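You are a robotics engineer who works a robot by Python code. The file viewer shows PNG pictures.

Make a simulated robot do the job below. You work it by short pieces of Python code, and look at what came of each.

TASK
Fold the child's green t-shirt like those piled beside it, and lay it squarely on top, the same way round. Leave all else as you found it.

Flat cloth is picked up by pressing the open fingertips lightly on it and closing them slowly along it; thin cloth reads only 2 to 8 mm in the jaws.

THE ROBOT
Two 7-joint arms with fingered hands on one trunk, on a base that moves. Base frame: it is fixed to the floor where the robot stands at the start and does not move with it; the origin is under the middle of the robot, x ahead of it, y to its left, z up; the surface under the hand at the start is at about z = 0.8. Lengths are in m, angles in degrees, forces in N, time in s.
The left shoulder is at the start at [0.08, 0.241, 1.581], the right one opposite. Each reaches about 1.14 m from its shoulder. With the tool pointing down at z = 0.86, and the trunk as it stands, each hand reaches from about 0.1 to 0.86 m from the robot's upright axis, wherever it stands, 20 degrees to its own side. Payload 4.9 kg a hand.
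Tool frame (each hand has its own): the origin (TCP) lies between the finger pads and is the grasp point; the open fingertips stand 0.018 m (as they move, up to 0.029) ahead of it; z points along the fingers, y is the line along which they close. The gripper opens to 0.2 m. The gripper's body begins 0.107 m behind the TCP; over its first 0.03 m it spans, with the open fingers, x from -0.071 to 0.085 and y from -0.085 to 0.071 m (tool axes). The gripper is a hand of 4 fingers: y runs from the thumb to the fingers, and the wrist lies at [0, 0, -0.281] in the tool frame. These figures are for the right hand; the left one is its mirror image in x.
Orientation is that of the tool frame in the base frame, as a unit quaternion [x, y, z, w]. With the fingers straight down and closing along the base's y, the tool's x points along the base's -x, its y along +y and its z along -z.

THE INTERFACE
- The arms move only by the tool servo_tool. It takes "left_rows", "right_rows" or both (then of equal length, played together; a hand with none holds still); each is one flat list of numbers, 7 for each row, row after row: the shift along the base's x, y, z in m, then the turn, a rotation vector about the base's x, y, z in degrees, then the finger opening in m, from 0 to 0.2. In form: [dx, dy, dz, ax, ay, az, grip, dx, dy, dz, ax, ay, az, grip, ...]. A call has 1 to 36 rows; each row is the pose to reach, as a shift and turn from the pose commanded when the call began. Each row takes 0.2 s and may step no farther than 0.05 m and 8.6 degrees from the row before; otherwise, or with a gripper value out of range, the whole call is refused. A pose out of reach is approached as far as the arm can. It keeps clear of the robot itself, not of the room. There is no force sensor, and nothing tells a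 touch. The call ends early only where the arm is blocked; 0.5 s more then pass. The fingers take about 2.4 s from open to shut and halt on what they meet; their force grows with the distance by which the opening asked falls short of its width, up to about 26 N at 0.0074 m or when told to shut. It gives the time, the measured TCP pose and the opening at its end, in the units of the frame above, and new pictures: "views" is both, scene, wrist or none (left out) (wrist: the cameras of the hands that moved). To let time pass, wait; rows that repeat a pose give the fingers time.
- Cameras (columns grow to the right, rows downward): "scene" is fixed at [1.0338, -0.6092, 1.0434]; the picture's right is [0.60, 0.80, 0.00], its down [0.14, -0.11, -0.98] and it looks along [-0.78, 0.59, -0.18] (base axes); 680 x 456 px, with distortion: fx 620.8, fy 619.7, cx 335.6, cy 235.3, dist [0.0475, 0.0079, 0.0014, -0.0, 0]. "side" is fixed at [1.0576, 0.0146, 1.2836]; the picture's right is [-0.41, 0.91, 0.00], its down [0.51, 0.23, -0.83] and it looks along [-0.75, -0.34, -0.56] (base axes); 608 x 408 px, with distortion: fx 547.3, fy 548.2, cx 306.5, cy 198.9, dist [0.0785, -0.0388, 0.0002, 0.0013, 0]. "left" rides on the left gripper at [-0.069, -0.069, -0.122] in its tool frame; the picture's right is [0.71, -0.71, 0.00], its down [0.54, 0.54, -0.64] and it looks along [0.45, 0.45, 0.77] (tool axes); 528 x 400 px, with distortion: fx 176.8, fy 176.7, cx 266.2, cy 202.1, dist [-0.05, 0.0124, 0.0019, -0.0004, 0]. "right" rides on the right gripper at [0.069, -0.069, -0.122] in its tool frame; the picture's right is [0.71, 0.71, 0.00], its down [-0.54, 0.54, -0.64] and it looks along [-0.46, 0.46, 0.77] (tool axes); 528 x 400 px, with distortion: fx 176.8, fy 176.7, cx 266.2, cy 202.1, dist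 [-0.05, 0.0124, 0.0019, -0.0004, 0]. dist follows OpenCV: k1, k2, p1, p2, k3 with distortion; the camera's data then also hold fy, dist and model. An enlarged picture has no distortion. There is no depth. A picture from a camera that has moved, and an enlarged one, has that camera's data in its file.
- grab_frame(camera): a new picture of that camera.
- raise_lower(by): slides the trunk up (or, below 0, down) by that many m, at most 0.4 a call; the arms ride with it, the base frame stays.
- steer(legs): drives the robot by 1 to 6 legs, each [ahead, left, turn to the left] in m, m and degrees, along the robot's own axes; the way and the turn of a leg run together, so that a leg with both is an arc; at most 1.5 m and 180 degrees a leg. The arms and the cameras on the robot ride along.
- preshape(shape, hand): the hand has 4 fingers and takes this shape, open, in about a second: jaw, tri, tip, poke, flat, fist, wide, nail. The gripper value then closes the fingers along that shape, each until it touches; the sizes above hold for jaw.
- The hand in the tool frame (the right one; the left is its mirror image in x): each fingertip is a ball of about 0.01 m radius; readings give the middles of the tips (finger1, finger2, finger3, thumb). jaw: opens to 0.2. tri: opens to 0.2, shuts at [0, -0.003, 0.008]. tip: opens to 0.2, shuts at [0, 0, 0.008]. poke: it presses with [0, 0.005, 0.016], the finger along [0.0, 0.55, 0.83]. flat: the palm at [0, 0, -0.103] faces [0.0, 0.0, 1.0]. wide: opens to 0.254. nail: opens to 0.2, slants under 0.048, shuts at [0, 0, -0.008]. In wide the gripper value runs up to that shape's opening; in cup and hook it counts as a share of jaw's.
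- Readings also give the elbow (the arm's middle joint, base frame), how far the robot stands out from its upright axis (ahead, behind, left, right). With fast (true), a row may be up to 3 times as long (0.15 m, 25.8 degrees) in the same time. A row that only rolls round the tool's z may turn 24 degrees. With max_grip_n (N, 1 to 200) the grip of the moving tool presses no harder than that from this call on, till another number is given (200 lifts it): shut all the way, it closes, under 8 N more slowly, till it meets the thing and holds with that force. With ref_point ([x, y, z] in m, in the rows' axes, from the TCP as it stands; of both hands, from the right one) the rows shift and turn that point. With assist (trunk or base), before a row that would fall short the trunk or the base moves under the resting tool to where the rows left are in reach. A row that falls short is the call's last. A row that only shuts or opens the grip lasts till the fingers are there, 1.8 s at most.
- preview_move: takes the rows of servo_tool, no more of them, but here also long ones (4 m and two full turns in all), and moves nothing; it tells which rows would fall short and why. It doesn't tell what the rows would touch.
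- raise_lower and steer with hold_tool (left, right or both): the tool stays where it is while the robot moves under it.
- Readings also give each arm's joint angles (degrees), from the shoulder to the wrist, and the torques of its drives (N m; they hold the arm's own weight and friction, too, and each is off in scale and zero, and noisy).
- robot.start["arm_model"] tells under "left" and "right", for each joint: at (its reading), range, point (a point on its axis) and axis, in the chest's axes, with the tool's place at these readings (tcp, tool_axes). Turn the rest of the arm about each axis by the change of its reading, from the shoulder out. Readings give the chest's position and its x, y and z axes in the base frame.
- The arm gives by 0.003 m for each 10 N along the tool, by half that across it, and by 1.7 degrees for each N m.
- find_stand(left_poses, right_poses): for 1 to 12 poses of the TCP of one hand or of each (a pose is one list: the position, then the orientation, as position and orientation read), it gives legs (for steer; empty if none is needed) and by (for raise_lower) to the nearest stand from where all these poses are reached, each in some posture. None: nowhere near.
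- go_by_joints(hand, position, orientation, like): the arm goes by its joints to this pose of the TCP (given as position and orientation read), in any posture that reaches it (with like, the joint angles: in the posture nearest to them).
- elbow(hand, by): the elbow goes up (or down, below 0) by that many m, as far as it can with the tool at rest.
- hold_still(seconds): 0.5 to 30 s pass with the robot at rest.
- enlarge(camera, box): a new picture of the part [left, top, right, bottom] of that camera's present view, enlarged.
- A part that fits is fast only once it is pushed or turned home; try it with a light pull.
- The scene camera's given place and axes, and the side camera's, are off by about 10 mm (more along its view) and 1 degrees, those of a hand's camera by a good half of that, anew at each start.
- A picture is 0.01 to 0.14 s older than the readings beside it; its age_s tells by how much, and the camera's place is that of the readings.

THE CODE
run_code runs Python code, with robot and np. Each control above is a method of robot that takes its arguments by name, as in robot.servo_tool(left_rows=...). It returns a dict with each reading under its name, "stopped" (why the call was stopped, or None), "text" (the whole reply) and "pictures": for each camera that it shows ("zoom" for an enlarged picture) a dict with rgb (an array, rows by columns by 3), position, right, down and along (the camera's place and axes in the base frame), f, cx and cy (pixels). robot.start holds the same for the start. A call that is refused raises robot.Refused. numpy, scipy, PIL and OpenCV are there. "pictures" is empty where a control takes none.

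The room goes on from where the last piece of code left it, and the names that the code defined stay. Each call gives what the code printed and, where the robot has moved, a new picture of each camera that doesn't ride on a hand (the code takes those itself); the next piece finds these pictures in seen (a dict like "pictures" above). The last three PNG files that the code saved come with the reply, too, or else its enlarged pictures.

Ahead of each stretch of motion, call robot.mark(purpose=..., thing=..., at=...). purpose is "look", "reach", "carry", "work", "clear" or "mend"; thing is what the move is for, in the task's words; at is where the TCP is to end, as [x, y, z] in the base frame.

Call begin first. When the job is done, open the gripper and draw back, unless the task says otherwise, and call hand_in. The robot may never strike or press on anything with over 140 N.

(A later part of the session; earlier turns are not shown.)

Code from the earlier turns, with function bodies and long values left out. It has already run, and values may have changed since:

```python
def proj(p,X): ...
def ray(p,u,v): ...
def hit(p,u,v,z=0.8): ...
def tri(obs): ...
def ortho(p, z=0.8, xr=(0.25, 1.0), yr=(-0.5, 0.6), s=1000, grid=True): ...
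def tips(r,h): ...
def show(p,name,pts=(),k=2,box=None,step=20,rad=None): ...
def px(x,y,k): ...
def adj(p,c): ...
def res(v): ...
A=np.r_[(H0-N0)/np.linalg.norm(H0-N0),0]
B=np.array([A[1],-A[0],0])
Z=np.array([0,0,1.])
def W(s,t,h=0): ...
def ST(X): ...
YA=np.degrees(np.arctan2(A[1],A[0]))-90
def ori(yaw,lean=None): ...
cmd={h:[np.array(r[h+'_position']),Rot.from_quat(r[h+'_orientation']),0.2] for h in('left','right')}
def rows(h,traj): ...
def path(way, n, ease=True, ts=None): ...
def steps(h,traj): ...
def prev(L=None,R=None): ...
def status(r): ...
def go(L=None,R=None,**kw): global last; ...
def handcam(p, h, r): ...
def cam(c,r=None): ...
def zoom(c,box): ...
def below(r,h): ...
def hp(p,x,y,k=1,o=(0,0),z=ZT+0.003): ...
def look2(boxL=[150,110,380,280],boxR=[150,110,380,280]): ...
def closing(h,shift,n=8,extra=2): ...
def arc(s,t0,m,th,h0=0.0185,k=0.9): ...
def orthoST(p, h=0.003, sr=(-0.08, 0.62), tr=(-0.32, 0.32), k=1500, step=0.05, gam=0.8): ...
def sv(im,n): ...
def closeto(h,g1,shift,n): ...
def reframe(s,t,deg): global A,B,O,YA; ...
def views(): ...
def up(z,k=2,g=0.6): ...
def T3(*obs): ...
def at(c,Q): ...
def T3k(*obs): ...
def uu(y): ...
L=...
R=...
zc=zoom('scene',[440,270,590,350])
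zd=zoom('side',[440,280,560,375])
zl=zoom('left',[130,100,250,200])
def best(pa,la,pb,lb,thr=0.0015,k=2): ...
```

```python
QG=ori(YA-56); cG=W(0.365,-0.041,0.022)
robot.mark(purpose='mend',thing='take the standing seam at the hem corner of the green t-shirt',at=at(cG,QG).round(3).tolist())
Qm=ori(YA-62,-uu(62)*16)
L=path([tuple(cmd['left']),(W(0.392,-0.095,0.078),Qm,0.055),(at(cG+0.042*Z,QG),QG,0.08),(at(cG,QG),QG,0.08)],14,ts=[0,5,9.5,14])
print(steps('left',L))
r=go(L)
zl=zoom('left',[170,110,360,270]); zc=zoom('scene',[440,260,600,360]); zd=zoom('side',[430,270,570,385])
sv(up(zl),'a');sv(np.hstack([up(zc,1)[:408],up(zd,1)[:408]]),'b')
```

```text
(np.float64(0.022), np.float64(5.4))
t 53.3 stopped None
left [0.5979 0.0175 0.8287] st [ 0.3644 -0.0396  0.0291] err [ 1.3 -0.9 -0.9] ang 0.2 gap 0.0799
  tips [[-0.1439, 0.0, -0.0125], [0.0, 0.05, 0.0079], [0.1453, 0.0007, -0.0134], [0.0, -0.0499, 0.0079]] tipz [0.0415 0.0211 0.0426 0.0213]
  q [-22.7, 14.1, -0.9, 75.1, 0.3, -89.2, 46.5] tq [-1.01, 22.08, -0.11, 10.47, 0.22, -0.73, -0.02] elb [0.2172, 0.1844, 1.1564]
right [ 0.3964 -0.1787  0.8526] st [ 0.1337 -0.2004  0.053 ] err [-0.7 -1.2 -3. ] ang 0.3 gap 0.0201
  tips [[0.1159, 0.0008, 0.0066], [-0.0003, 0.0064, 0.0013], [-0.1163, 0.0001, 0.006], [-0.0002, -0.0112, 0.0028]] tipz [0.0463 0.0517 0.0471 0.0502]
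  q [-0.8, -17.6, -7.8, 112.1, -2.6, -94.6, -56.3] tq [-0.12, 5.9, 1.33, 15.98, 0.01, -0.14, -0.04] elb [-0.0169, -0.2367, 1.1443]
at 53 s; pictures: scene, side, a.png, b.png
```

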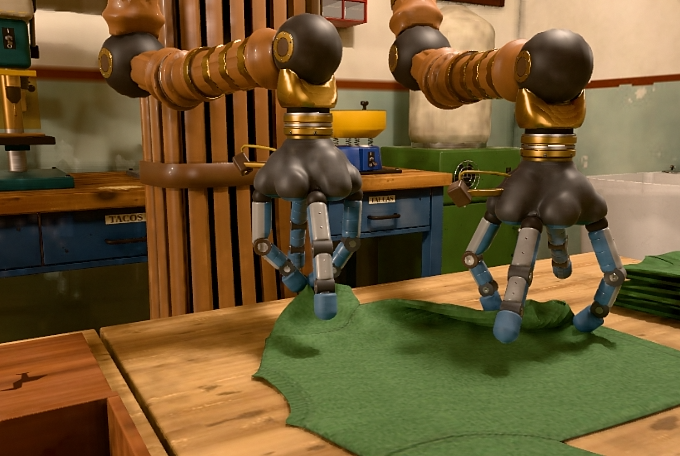

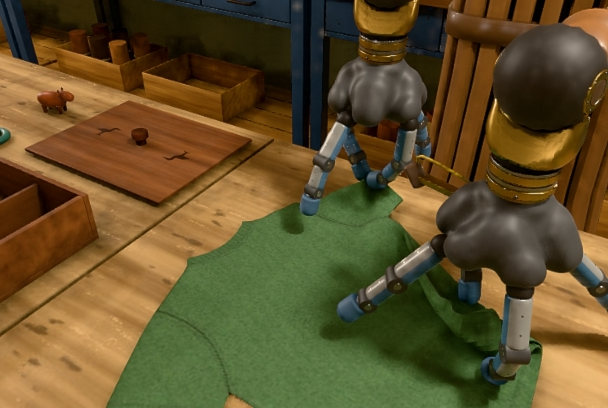

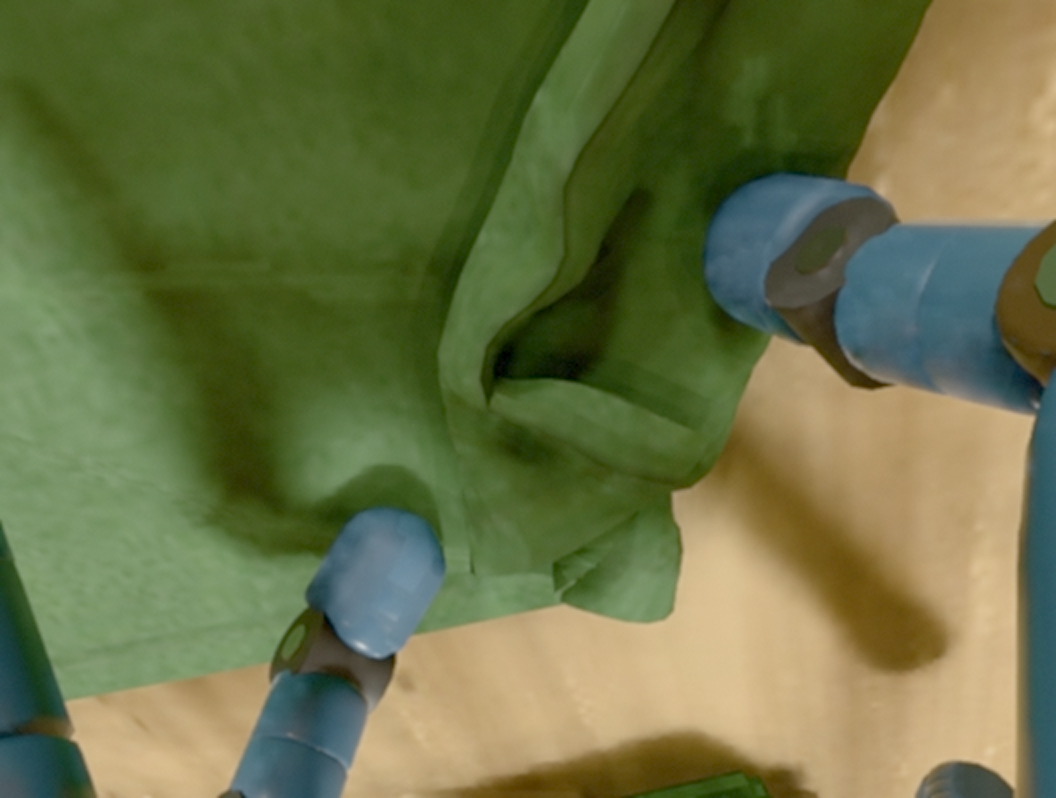

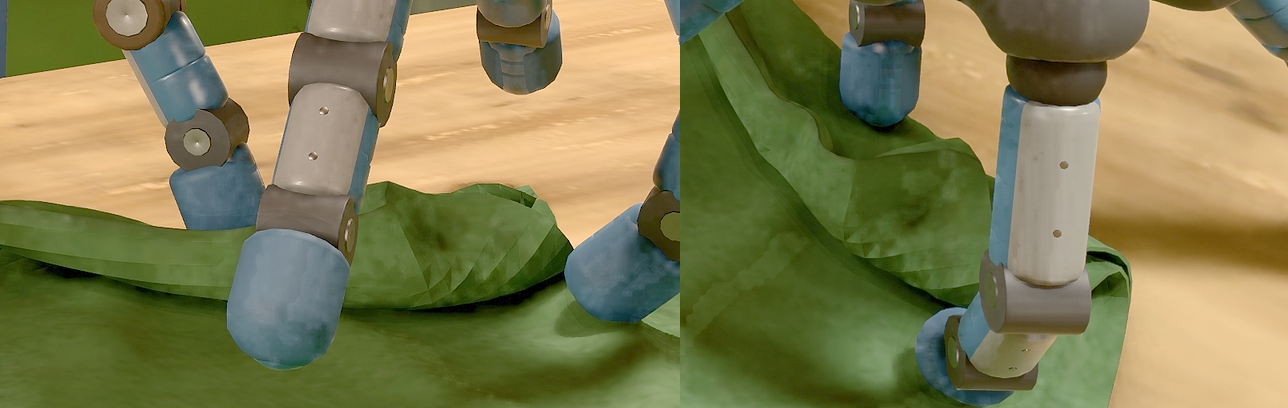

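```python
L=closeto('left',0.0,0.003*uu(56)-0.003*Z,11); L+=[L[-1]]*2
r=go(L)
zl=zoom('left',[170,110,360,270]); zc=zoom('scene',[440,260,600,360]); zd=zoom('side',[430,270,570,385])
sv(up(zl),'a');sv(np.hstack([up(zc,1)[:408],up(zd,1)[:408]]),'b')
```

```text
t 57.5 stopped None
left [0.6003 0.0182 0.8249] st [ 0.3655 -0.0373  0.0253] err [ 0.9 -1.4 -1.7] ang 0.2 gap 0.0103
  tips [[-0.1153, -0.0004, 0.0064], [-0.0001, 0.0063, 0.0029], [0.1166, 0.0003, 0.0063], [0.0001, -0.0119, 0.0077]] tipz [0.0188 0.0224 0.0191 0.0176]
  q [-22.6, 14.4, -0.8, 74.2, 0.3, -88.5, 46.3] tq [-1.38, 22.11, -0.42, 10.24, 0.18, -0.63, 0.04] elb [0.2204, 0.184, 1.1578]
right [ 0.3964 -0.1787  0.8526] st [ 0.1337 -0.2004  0.053 ] err [-0.7 -1.2 -3. ] ang 0.3 gap 0.0201
  tips [[0.1159, 0.0008, 0.0066], [-0.0003, 0.0064, 0.0013], [-0.1163, 0.0001, 0.006], [-0.0002, -0.0112, 0.0028]] tipz [0.0463 0.0517 0.0471 0.0502]
  q [-0.8, -17.6, -7.8, 112.1, -2.6, -94.6, -56.3] tq [-0.52, 6.21, 0.94, 16.48, -0.05, -0.18, -0.02] elb [-0.0169, -0.2367, 1.1443]
at 60 s; pictures: scene, side, a.png, b.png
```

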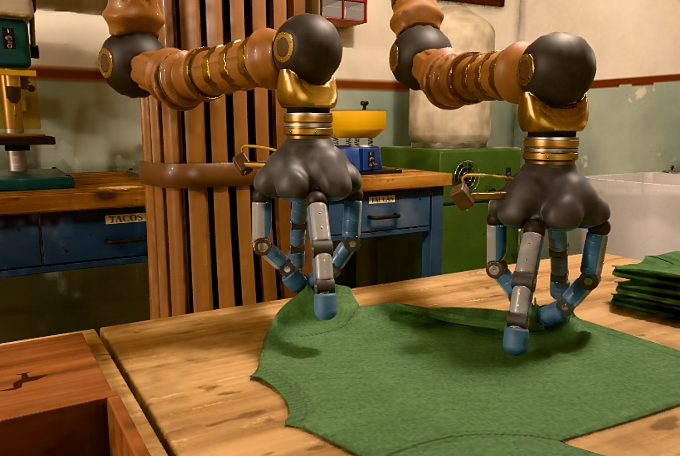

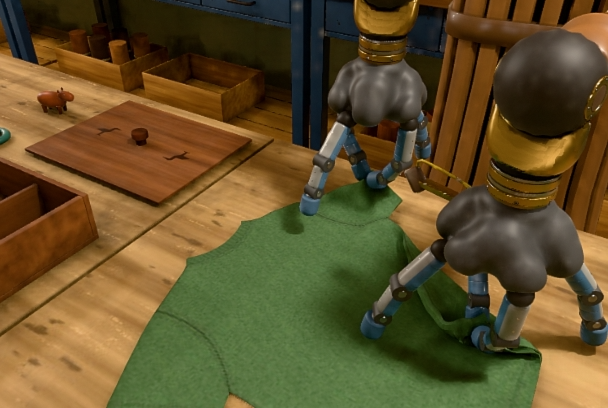

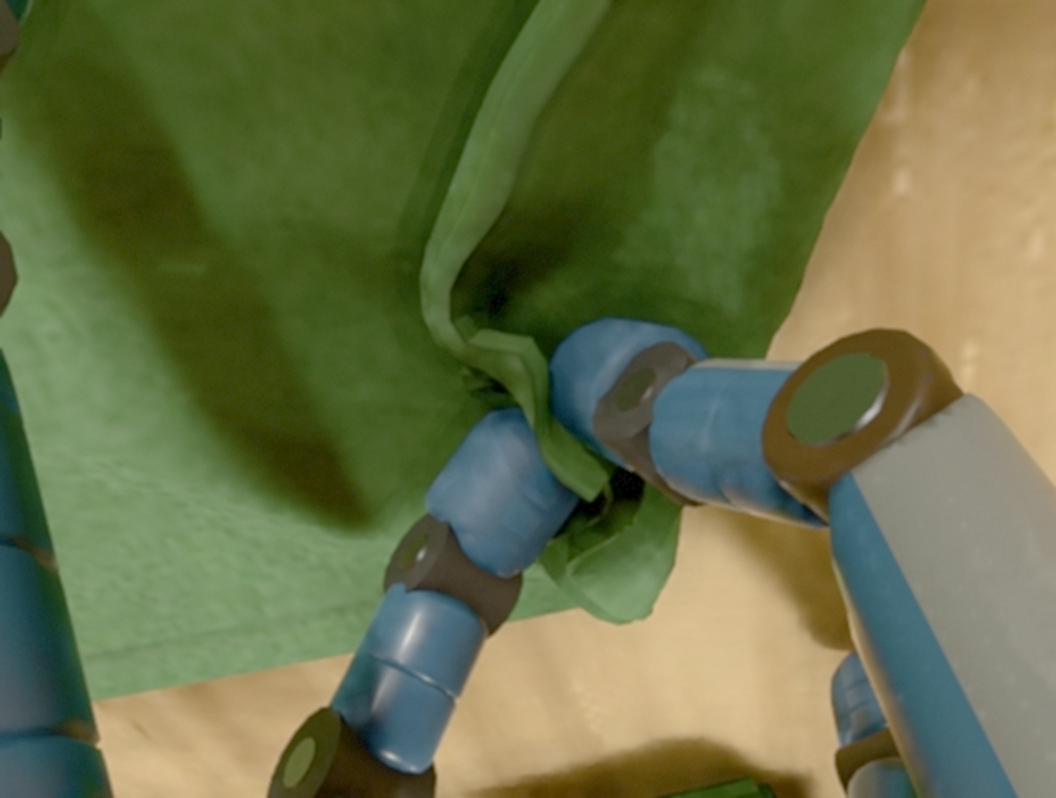

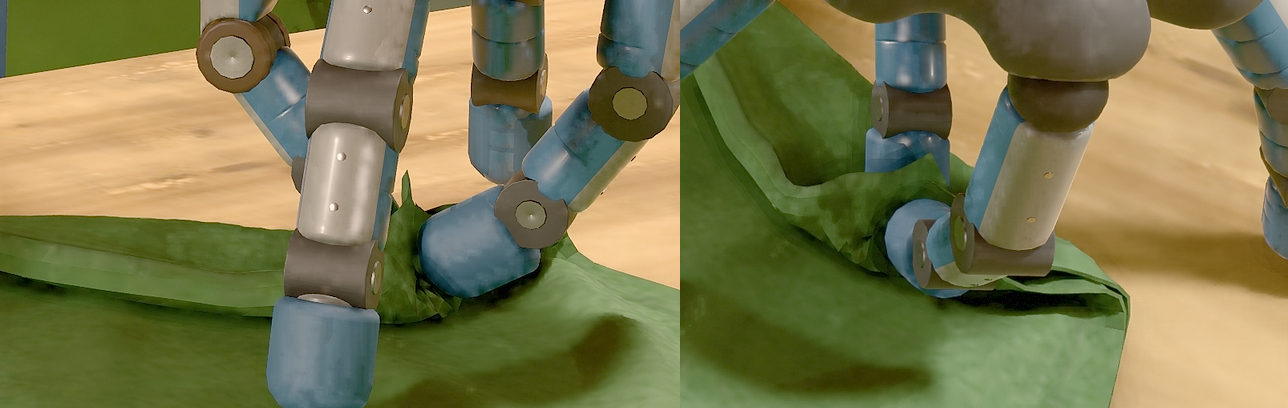

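```python
robot.mark(purpose='mend',thing='draw the hem corner of the green t-shirt out',at=W(0.422,-0.142,0.048).round(3).tolist())
L=path([tuple(cmd['left']),(W(0.378,-0.055,0.055),ori(YA-58,-uu(58)*6),0),(W(0.402,-0.10,0.066),ori(YA-66,-uu(66)*20),0),(W(0.422,-0.142,0.048),ori(YA-75,-uu(75)*32),0)],11,ts=[0,3,7,11])
R=path([tuple(cmd['right']),(W(0.142,-0.192,0.064),ori(YA-13),0)],11)
print(steps('left',L))
r=go(L,R)
views()
sv(orthoST(cam('side'),sr=(-0.05,0.55),tr=(-0.28,0.25)),'a');sv(orthoST(cam('scene'),sr=(-0.05,0.55),tr=(-0.28,0.25)),'b')
```

```text
(np.float64(0.0178), np.float64(5.0))
t 63.6 stopped None
left [0.5082 0.0924 0.845 ] st [ 0.421  -0.1418  0.0454] err [ 0.  -1.  -2.6] ang 0.4 gap 0.0102
  tips [[-0.1153, -0.0004, 0.0064], [-0.0001, 0.0063, 0.0029], [0.1149, 0.0002, 0.0063], [0.0001, -0.0119, 0.0077]] tipz [0.0403 0.0463 0.0396 0.0326]
  q [-25.2, -17.0, -3.0, 104.8, -19.4, -61.2, 37.1] tq [-1.04, 6.75, -0.1, 11.26, -0.38, 0.16, -0.03] elb [-0.0039, 0.2796, 1.1425]
right [ 0.4066 -0.1719  0.8592] st [ 0.1423 -0.1917  0.0596] err [ 0.4  0.2 -4.4] ang 0.4 gap 0.0201
  tips [[0.1159, 0.0008, 0.0066], [0.0, 0.0064, 0.0007], [-0.1163, 0.0001, 0.006], [-0.0002, -0.0112, 0.0028]] tipz [0.0531 0.0589 0.0535 0.0568]
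  q [-1.3, -16.0, -8.2, 111.7, -2.4, -96.1, -56.9] tq [-0.21, 7.83, 0.94, 16.27, 0.04, -0.19, -0.08] elb [-0.0058, -0.239, 1.1405]
at 64 s; pictures: scene, side, hands.png, a.png, b.png
```

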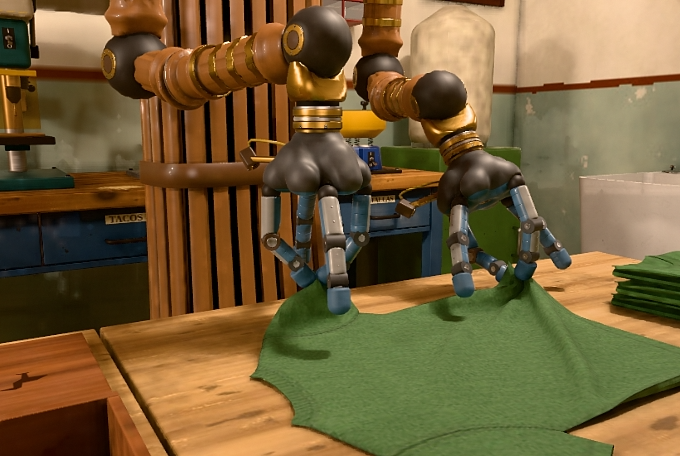

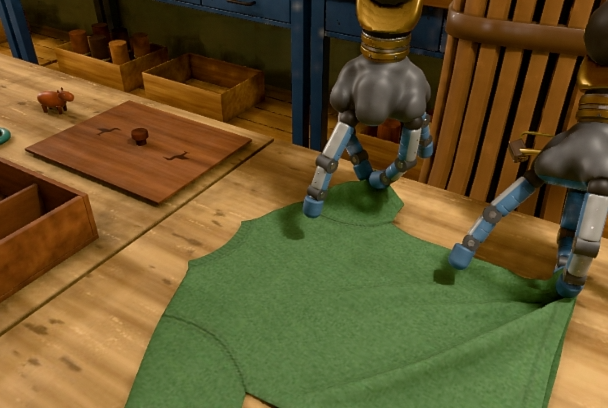

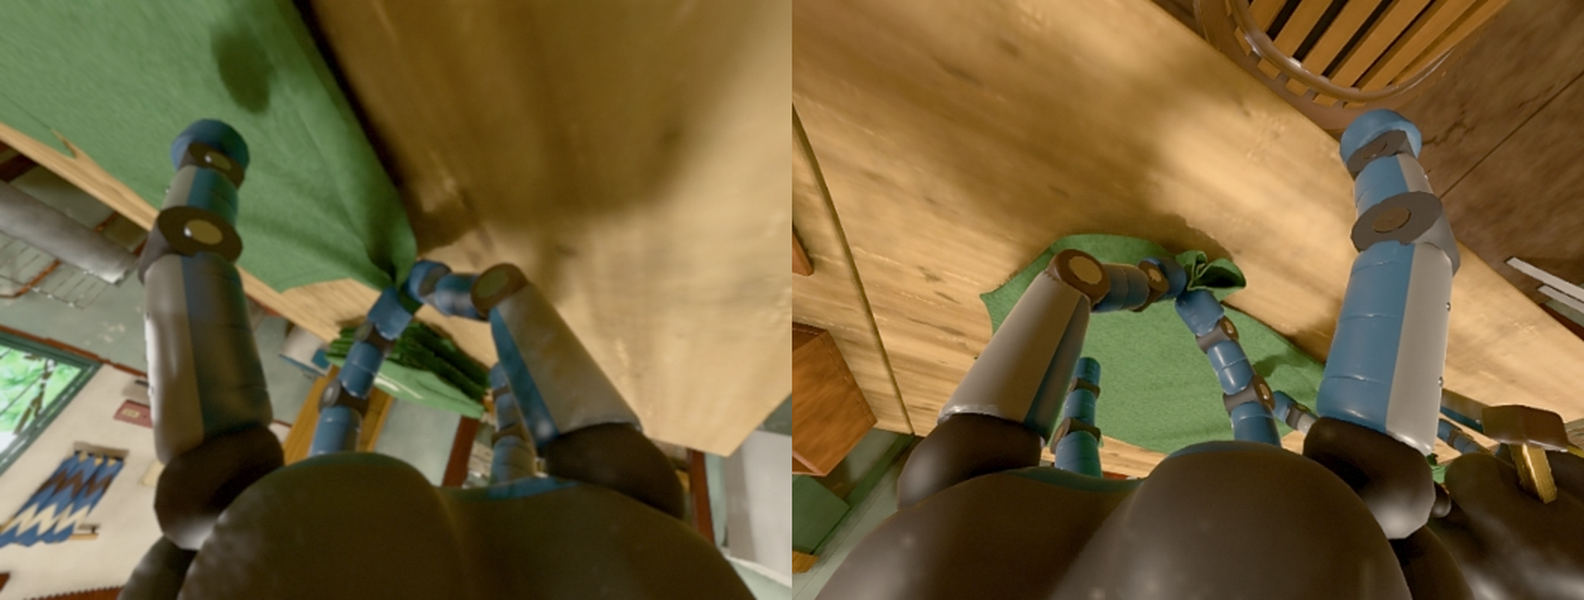

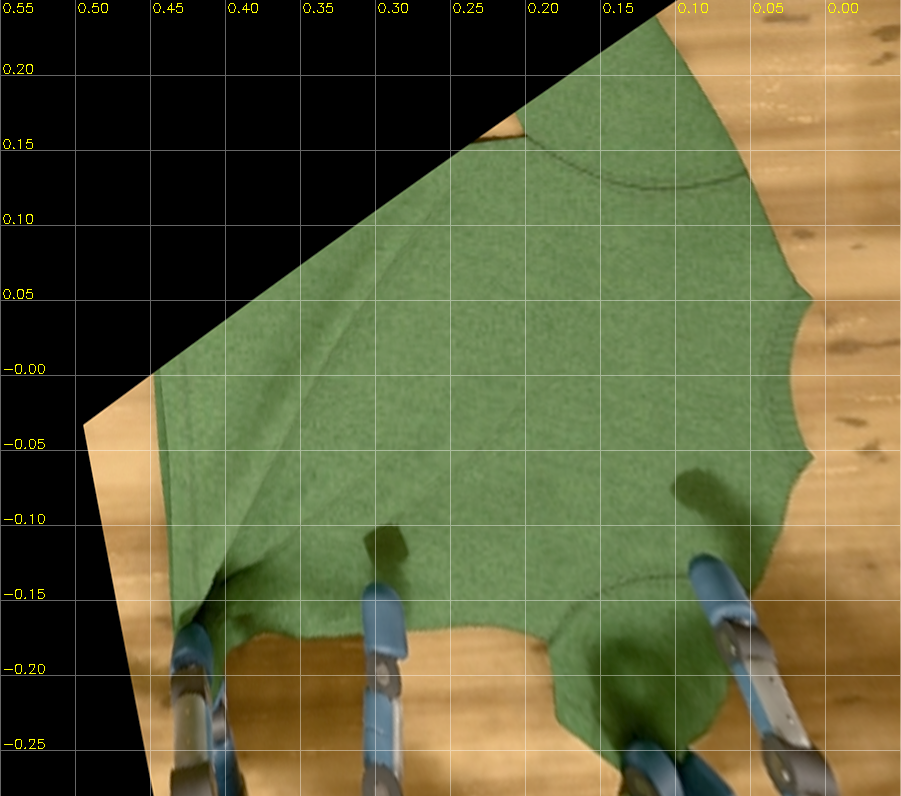

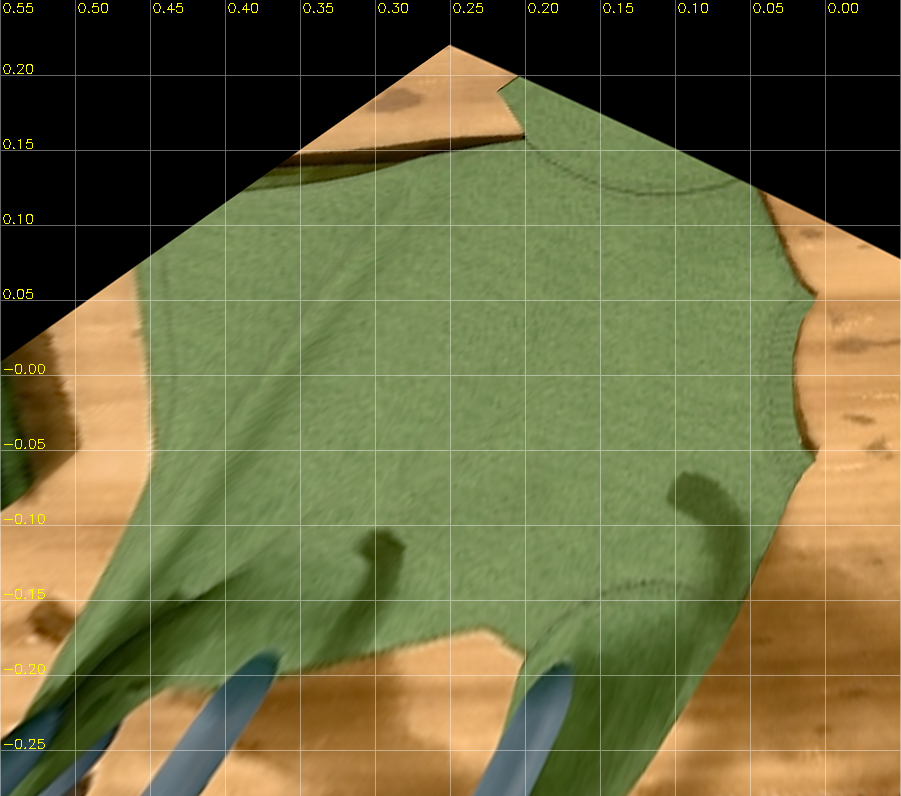

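```python
robot.mark(purpose='work',thing='fold the near side of the green t-shirt in',at=W(0.138,-0.02,0.048).round(3).tolist())
L=path([tuple(cmd['left']),(W(0.421,-0.128,0.052),ori(YA-74,-uu(74)*22),0),(W(0.420,-0.105,0.052),ori(YA-72,-uu(72)*4),0),(W(0.419,-0.086,0.046),ori(YA-70,uu(70)*12),0),(W(0.418,-0.076,0.040),ori(YA-68,uu(68)*20),0)],14,ts=[0,2.5,6,9.5,12])
R=path([tuple(cmd['right']),(W(0.141,-0.155,0.078),ori(YA-10),0),(W(0.140,-0.10,0.080),ori(YA-4,B*3),0),(W(0.138,-0.05,0.063),ori(YA+4,B*6),0),(W(0.137,-0.022,0.050),ori(YA+8,B*7),0)],14,ts=[0,2.5,6,9.5,12])
print(steps('left',L),steps('right',R)); prev(L,R)
r=go(L,R)
views()
sv(orthoST(cam('right'),h=0.008,sr=(-0.05,0.5),tr=(-0.2,0.2),k=2000),'a')
sv(orthoST(cam('left'),h=0.008,sr=(0.05,0.55),tr=(-0.2,0.2),k=2000),'b')
```

```text
(np.float64(0.0071), np.float64(5.5)) (np.float64(0.0166), np.float64(2.6))
every row is in reach
left fingertips at the last pose, as now bent (base frame): [[0.593, -0.038, 0.831], [0.577, 0.077, 0.833], [0.548, 0.188, 0.832], [0.559, 0.073, 0.835]]
right fingertips at the last pose, as now bent (base frame): [[0.456, -0.203, 0.854], [0.572, -0.203, 0.846], [0.686, -0.215, 0.827], [0.571, -0.221, 0.843]]
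t 67.0 stopped None
left [0.5739 0.0755 0.8372] st [ 0.4168 -0.0741  0.0376] err [ 1.7 -1.5 -2.4] ang 0.4 gap 0.01
  tips [[-0.1153, -0.0004, 0.0064], [-0.0001, 0.0063, 0.0029], [0.1149, 0.0002, 0.0063], [0.0001, -0.0119, 0.0077]] tipz [0.0323 0.0327 0.031  0.0344]
  q [-17.2, 20.1, 4.9, 65.8, 6.7, -103.8, 24.4] tq [-1.85, 24.22, -0.82, 9.87, 0.4, -1.37, 0.1] elb [0.2646, 0.1858, 1.1741]
right [ 0.571  -0.2082  0.8472] st [ 0.1376 -0.0234  0.0476] err [-1.2  0.9 -2.4] ang 0.4 gap 0.02
  tips [[0.1159, 0.0008, 0.0066], [0.0, 0.0064, 0.0007], [-0.1163, 0.0001, 0.006], [-0.0002, -0.0112, 0.0028]] tipz [0.055  0.047  0.0277 0.0447]
  q [0.6, 8.4, -4.3, 85.0, 2.0, -99.8, -83.1] tq [-0.46, 21.69, 1.76, 15.16, -0.04, -0.33, -0.12] elb [0.1856, -0.2393, 1.1444]
at 71 s; pictures: scene, side, hands.png, a.png, b.png
```

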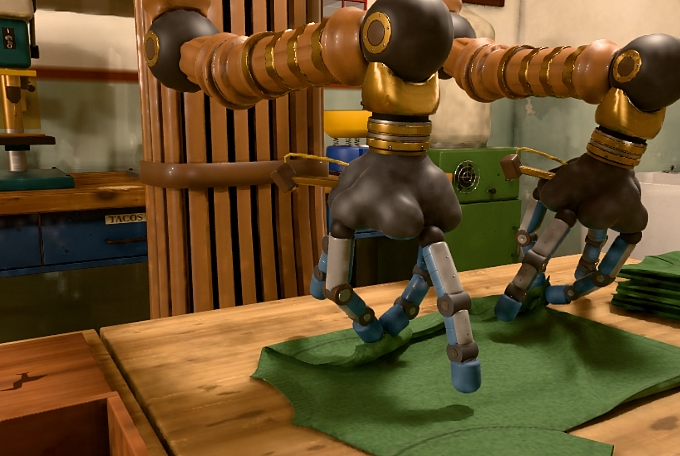

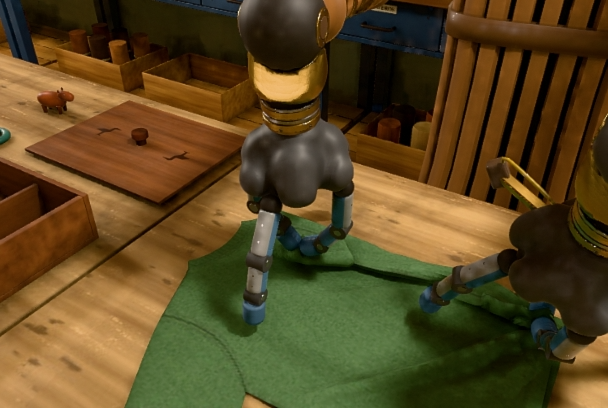

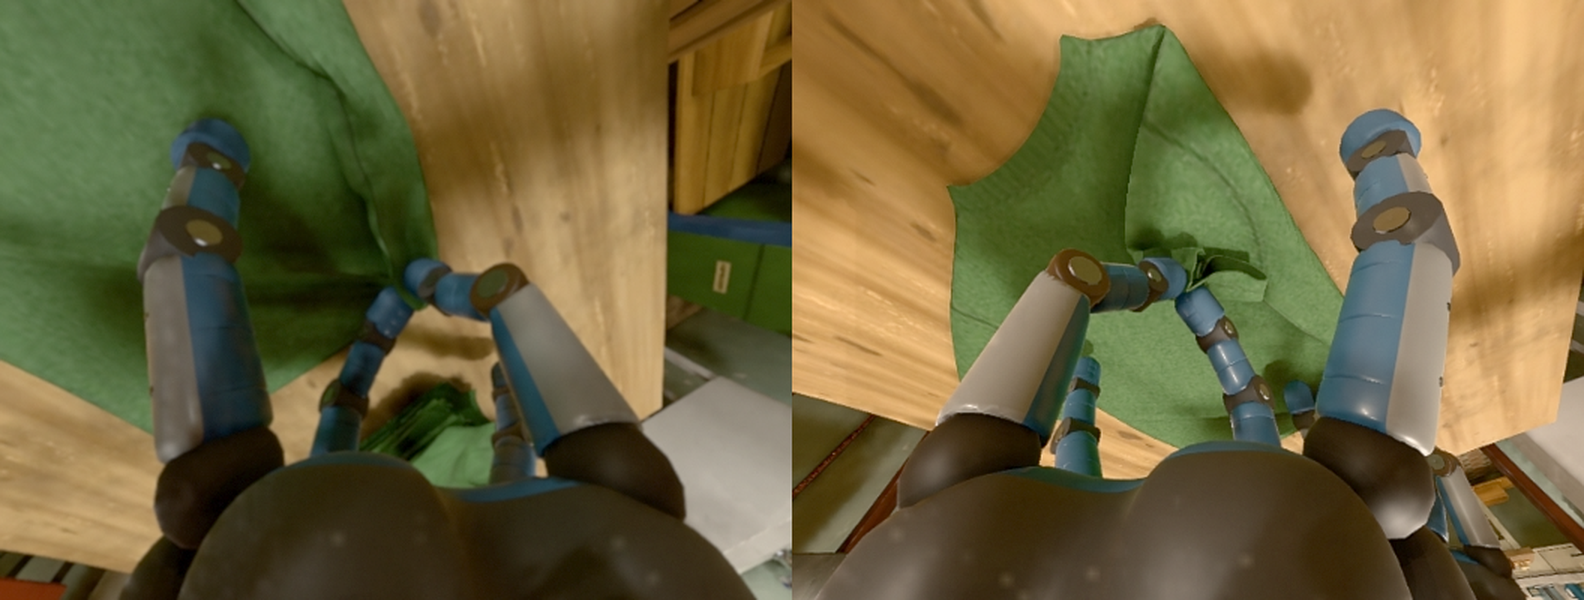

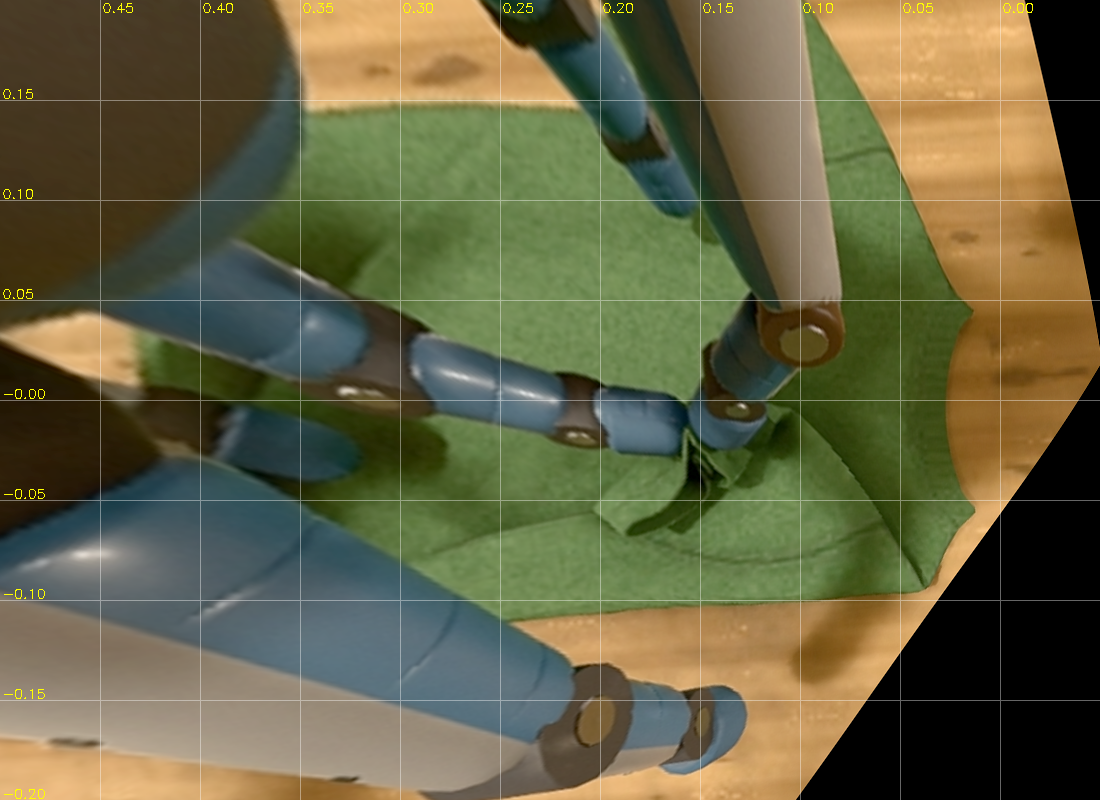

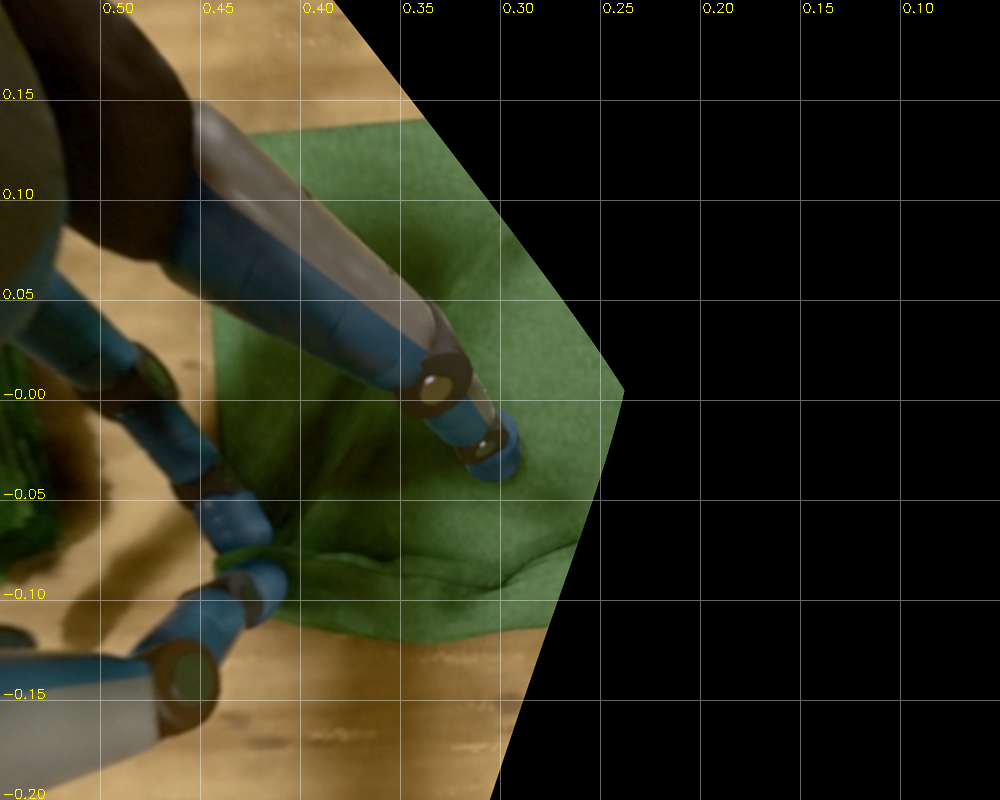

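```python
zl=zoom('left',[170,60,360,260]); zc=zoom('scene',[400,250,620,380]); zd=zoom('side',[400,240,600,385])
sv(up(zl),'a');sv(up(zc),'b');sv(up(zd),'c')
```

```text
at 76 s; pictures: a.png, b.png, c.png
```

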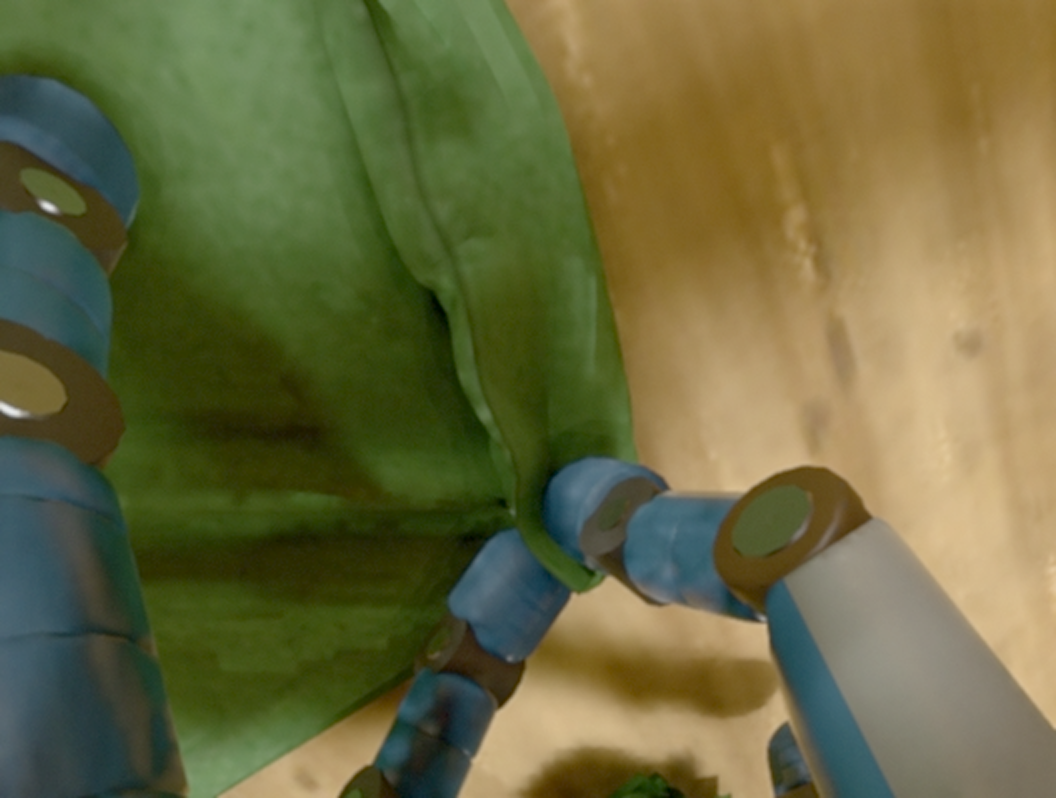

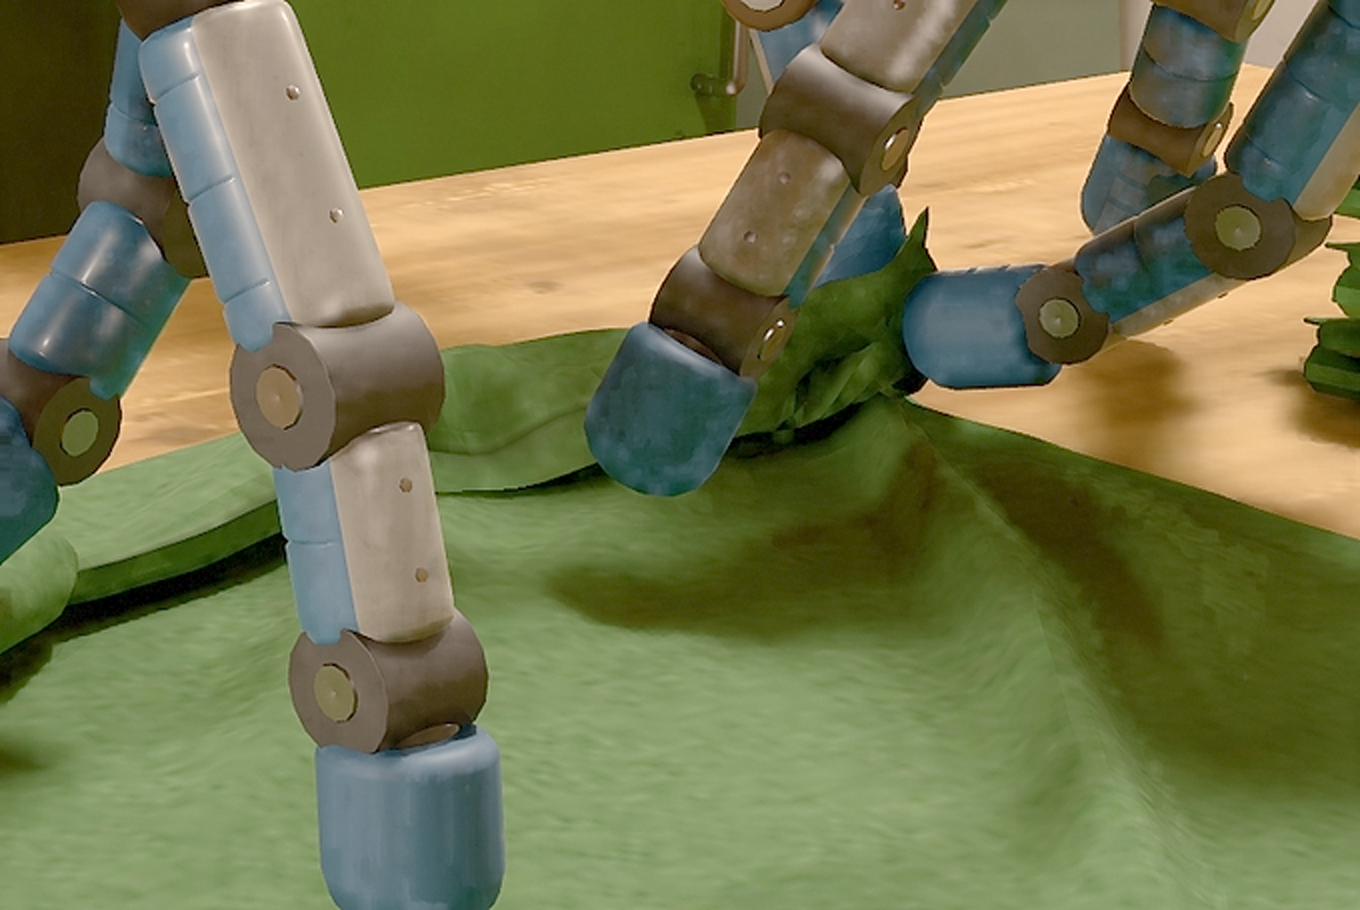

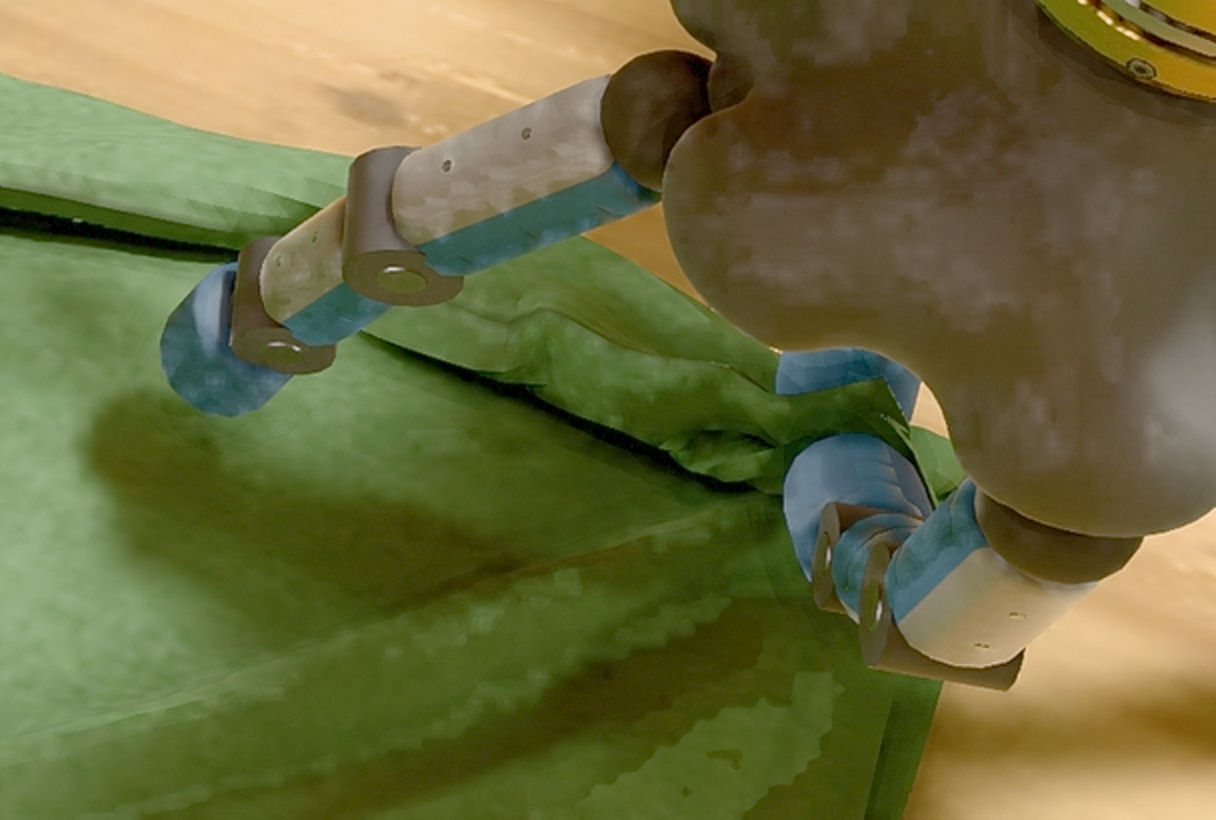

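```python
QLr=ori(YA-68,uu(68)*20); QRr=ori(YA+9,B*5)
L=path([tuple(cmd['left']),(W(0.421,-0.056,0.036),QLr,0)],4)
R=path([tuple(cmd['right']),(W(0.137,-0.012,0.043),QRr,0)],4)
L+=path([L[-1],(W(0.423,-0.050,0.040),ori(YA-68,uu(68)*12),0.045)],6,ease=False)
R+=path([R[-1],(W(0.137,-0.012,0.047),QRr,0.07)],6,ease=False)
r=go(L,R)
views()
zc=zoom('scene',[230,240,630,420]); zd=zoom('side',[200,170,600,400])
sv(up(zc),'a');sv(up(zd),'b')
```

```text
t 81.7 stopped None
left [0.5986 0.0746 0.8373] st [ 0.4206 -0.0496  0.0377] err [-0.1 -2.4 -2.3] ang 0.3 gap 0.0453
  tips [[-0.1463, 0.0006, -0.0141], [0.0008, 0.0319, 0.0082], [0.1452, 0.0005, -0.0132], [0.0001, -0.032, 0.0071]] tipz [0.0517 0.0231 0.0502 0.0374]
  q [-17.6, 18.6, 3.8, 69.3, 4.0, -98.4, 25.6] tq [-1.03, 24.28, -0.4, 9.87, 0.45, -1.03, 0.0] elb [0.2552, 0.1891, 1.1701]
right [ 0.582  -0.2107  0.8422] st [ 0.1373 -0.0121  0.0426] err [-0.1  0.3 -4.4] ang 0.2 gap 0.0671
  tips [[0.145, 0.0, -0.0136], [-0.0003, 0.0432, 0.0077], [-0.1454, -0.0009, -0.0127], [-0.0001, -0.0439, 0.0084]] tipz [0.0689 0.0354 0.0424 0.0337]
  q [0.9, 8.7, -4.3, 84.2, 1.8, -97.7, -84.4] tq [-0.44, 21.82, 2.19, 15.55, -0.02, -0.27, -0.03] elb [0.1922, -0.2409, 1.1454]
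at 82 s; pictures: scene, side, hands.png, a.png, b.png
```

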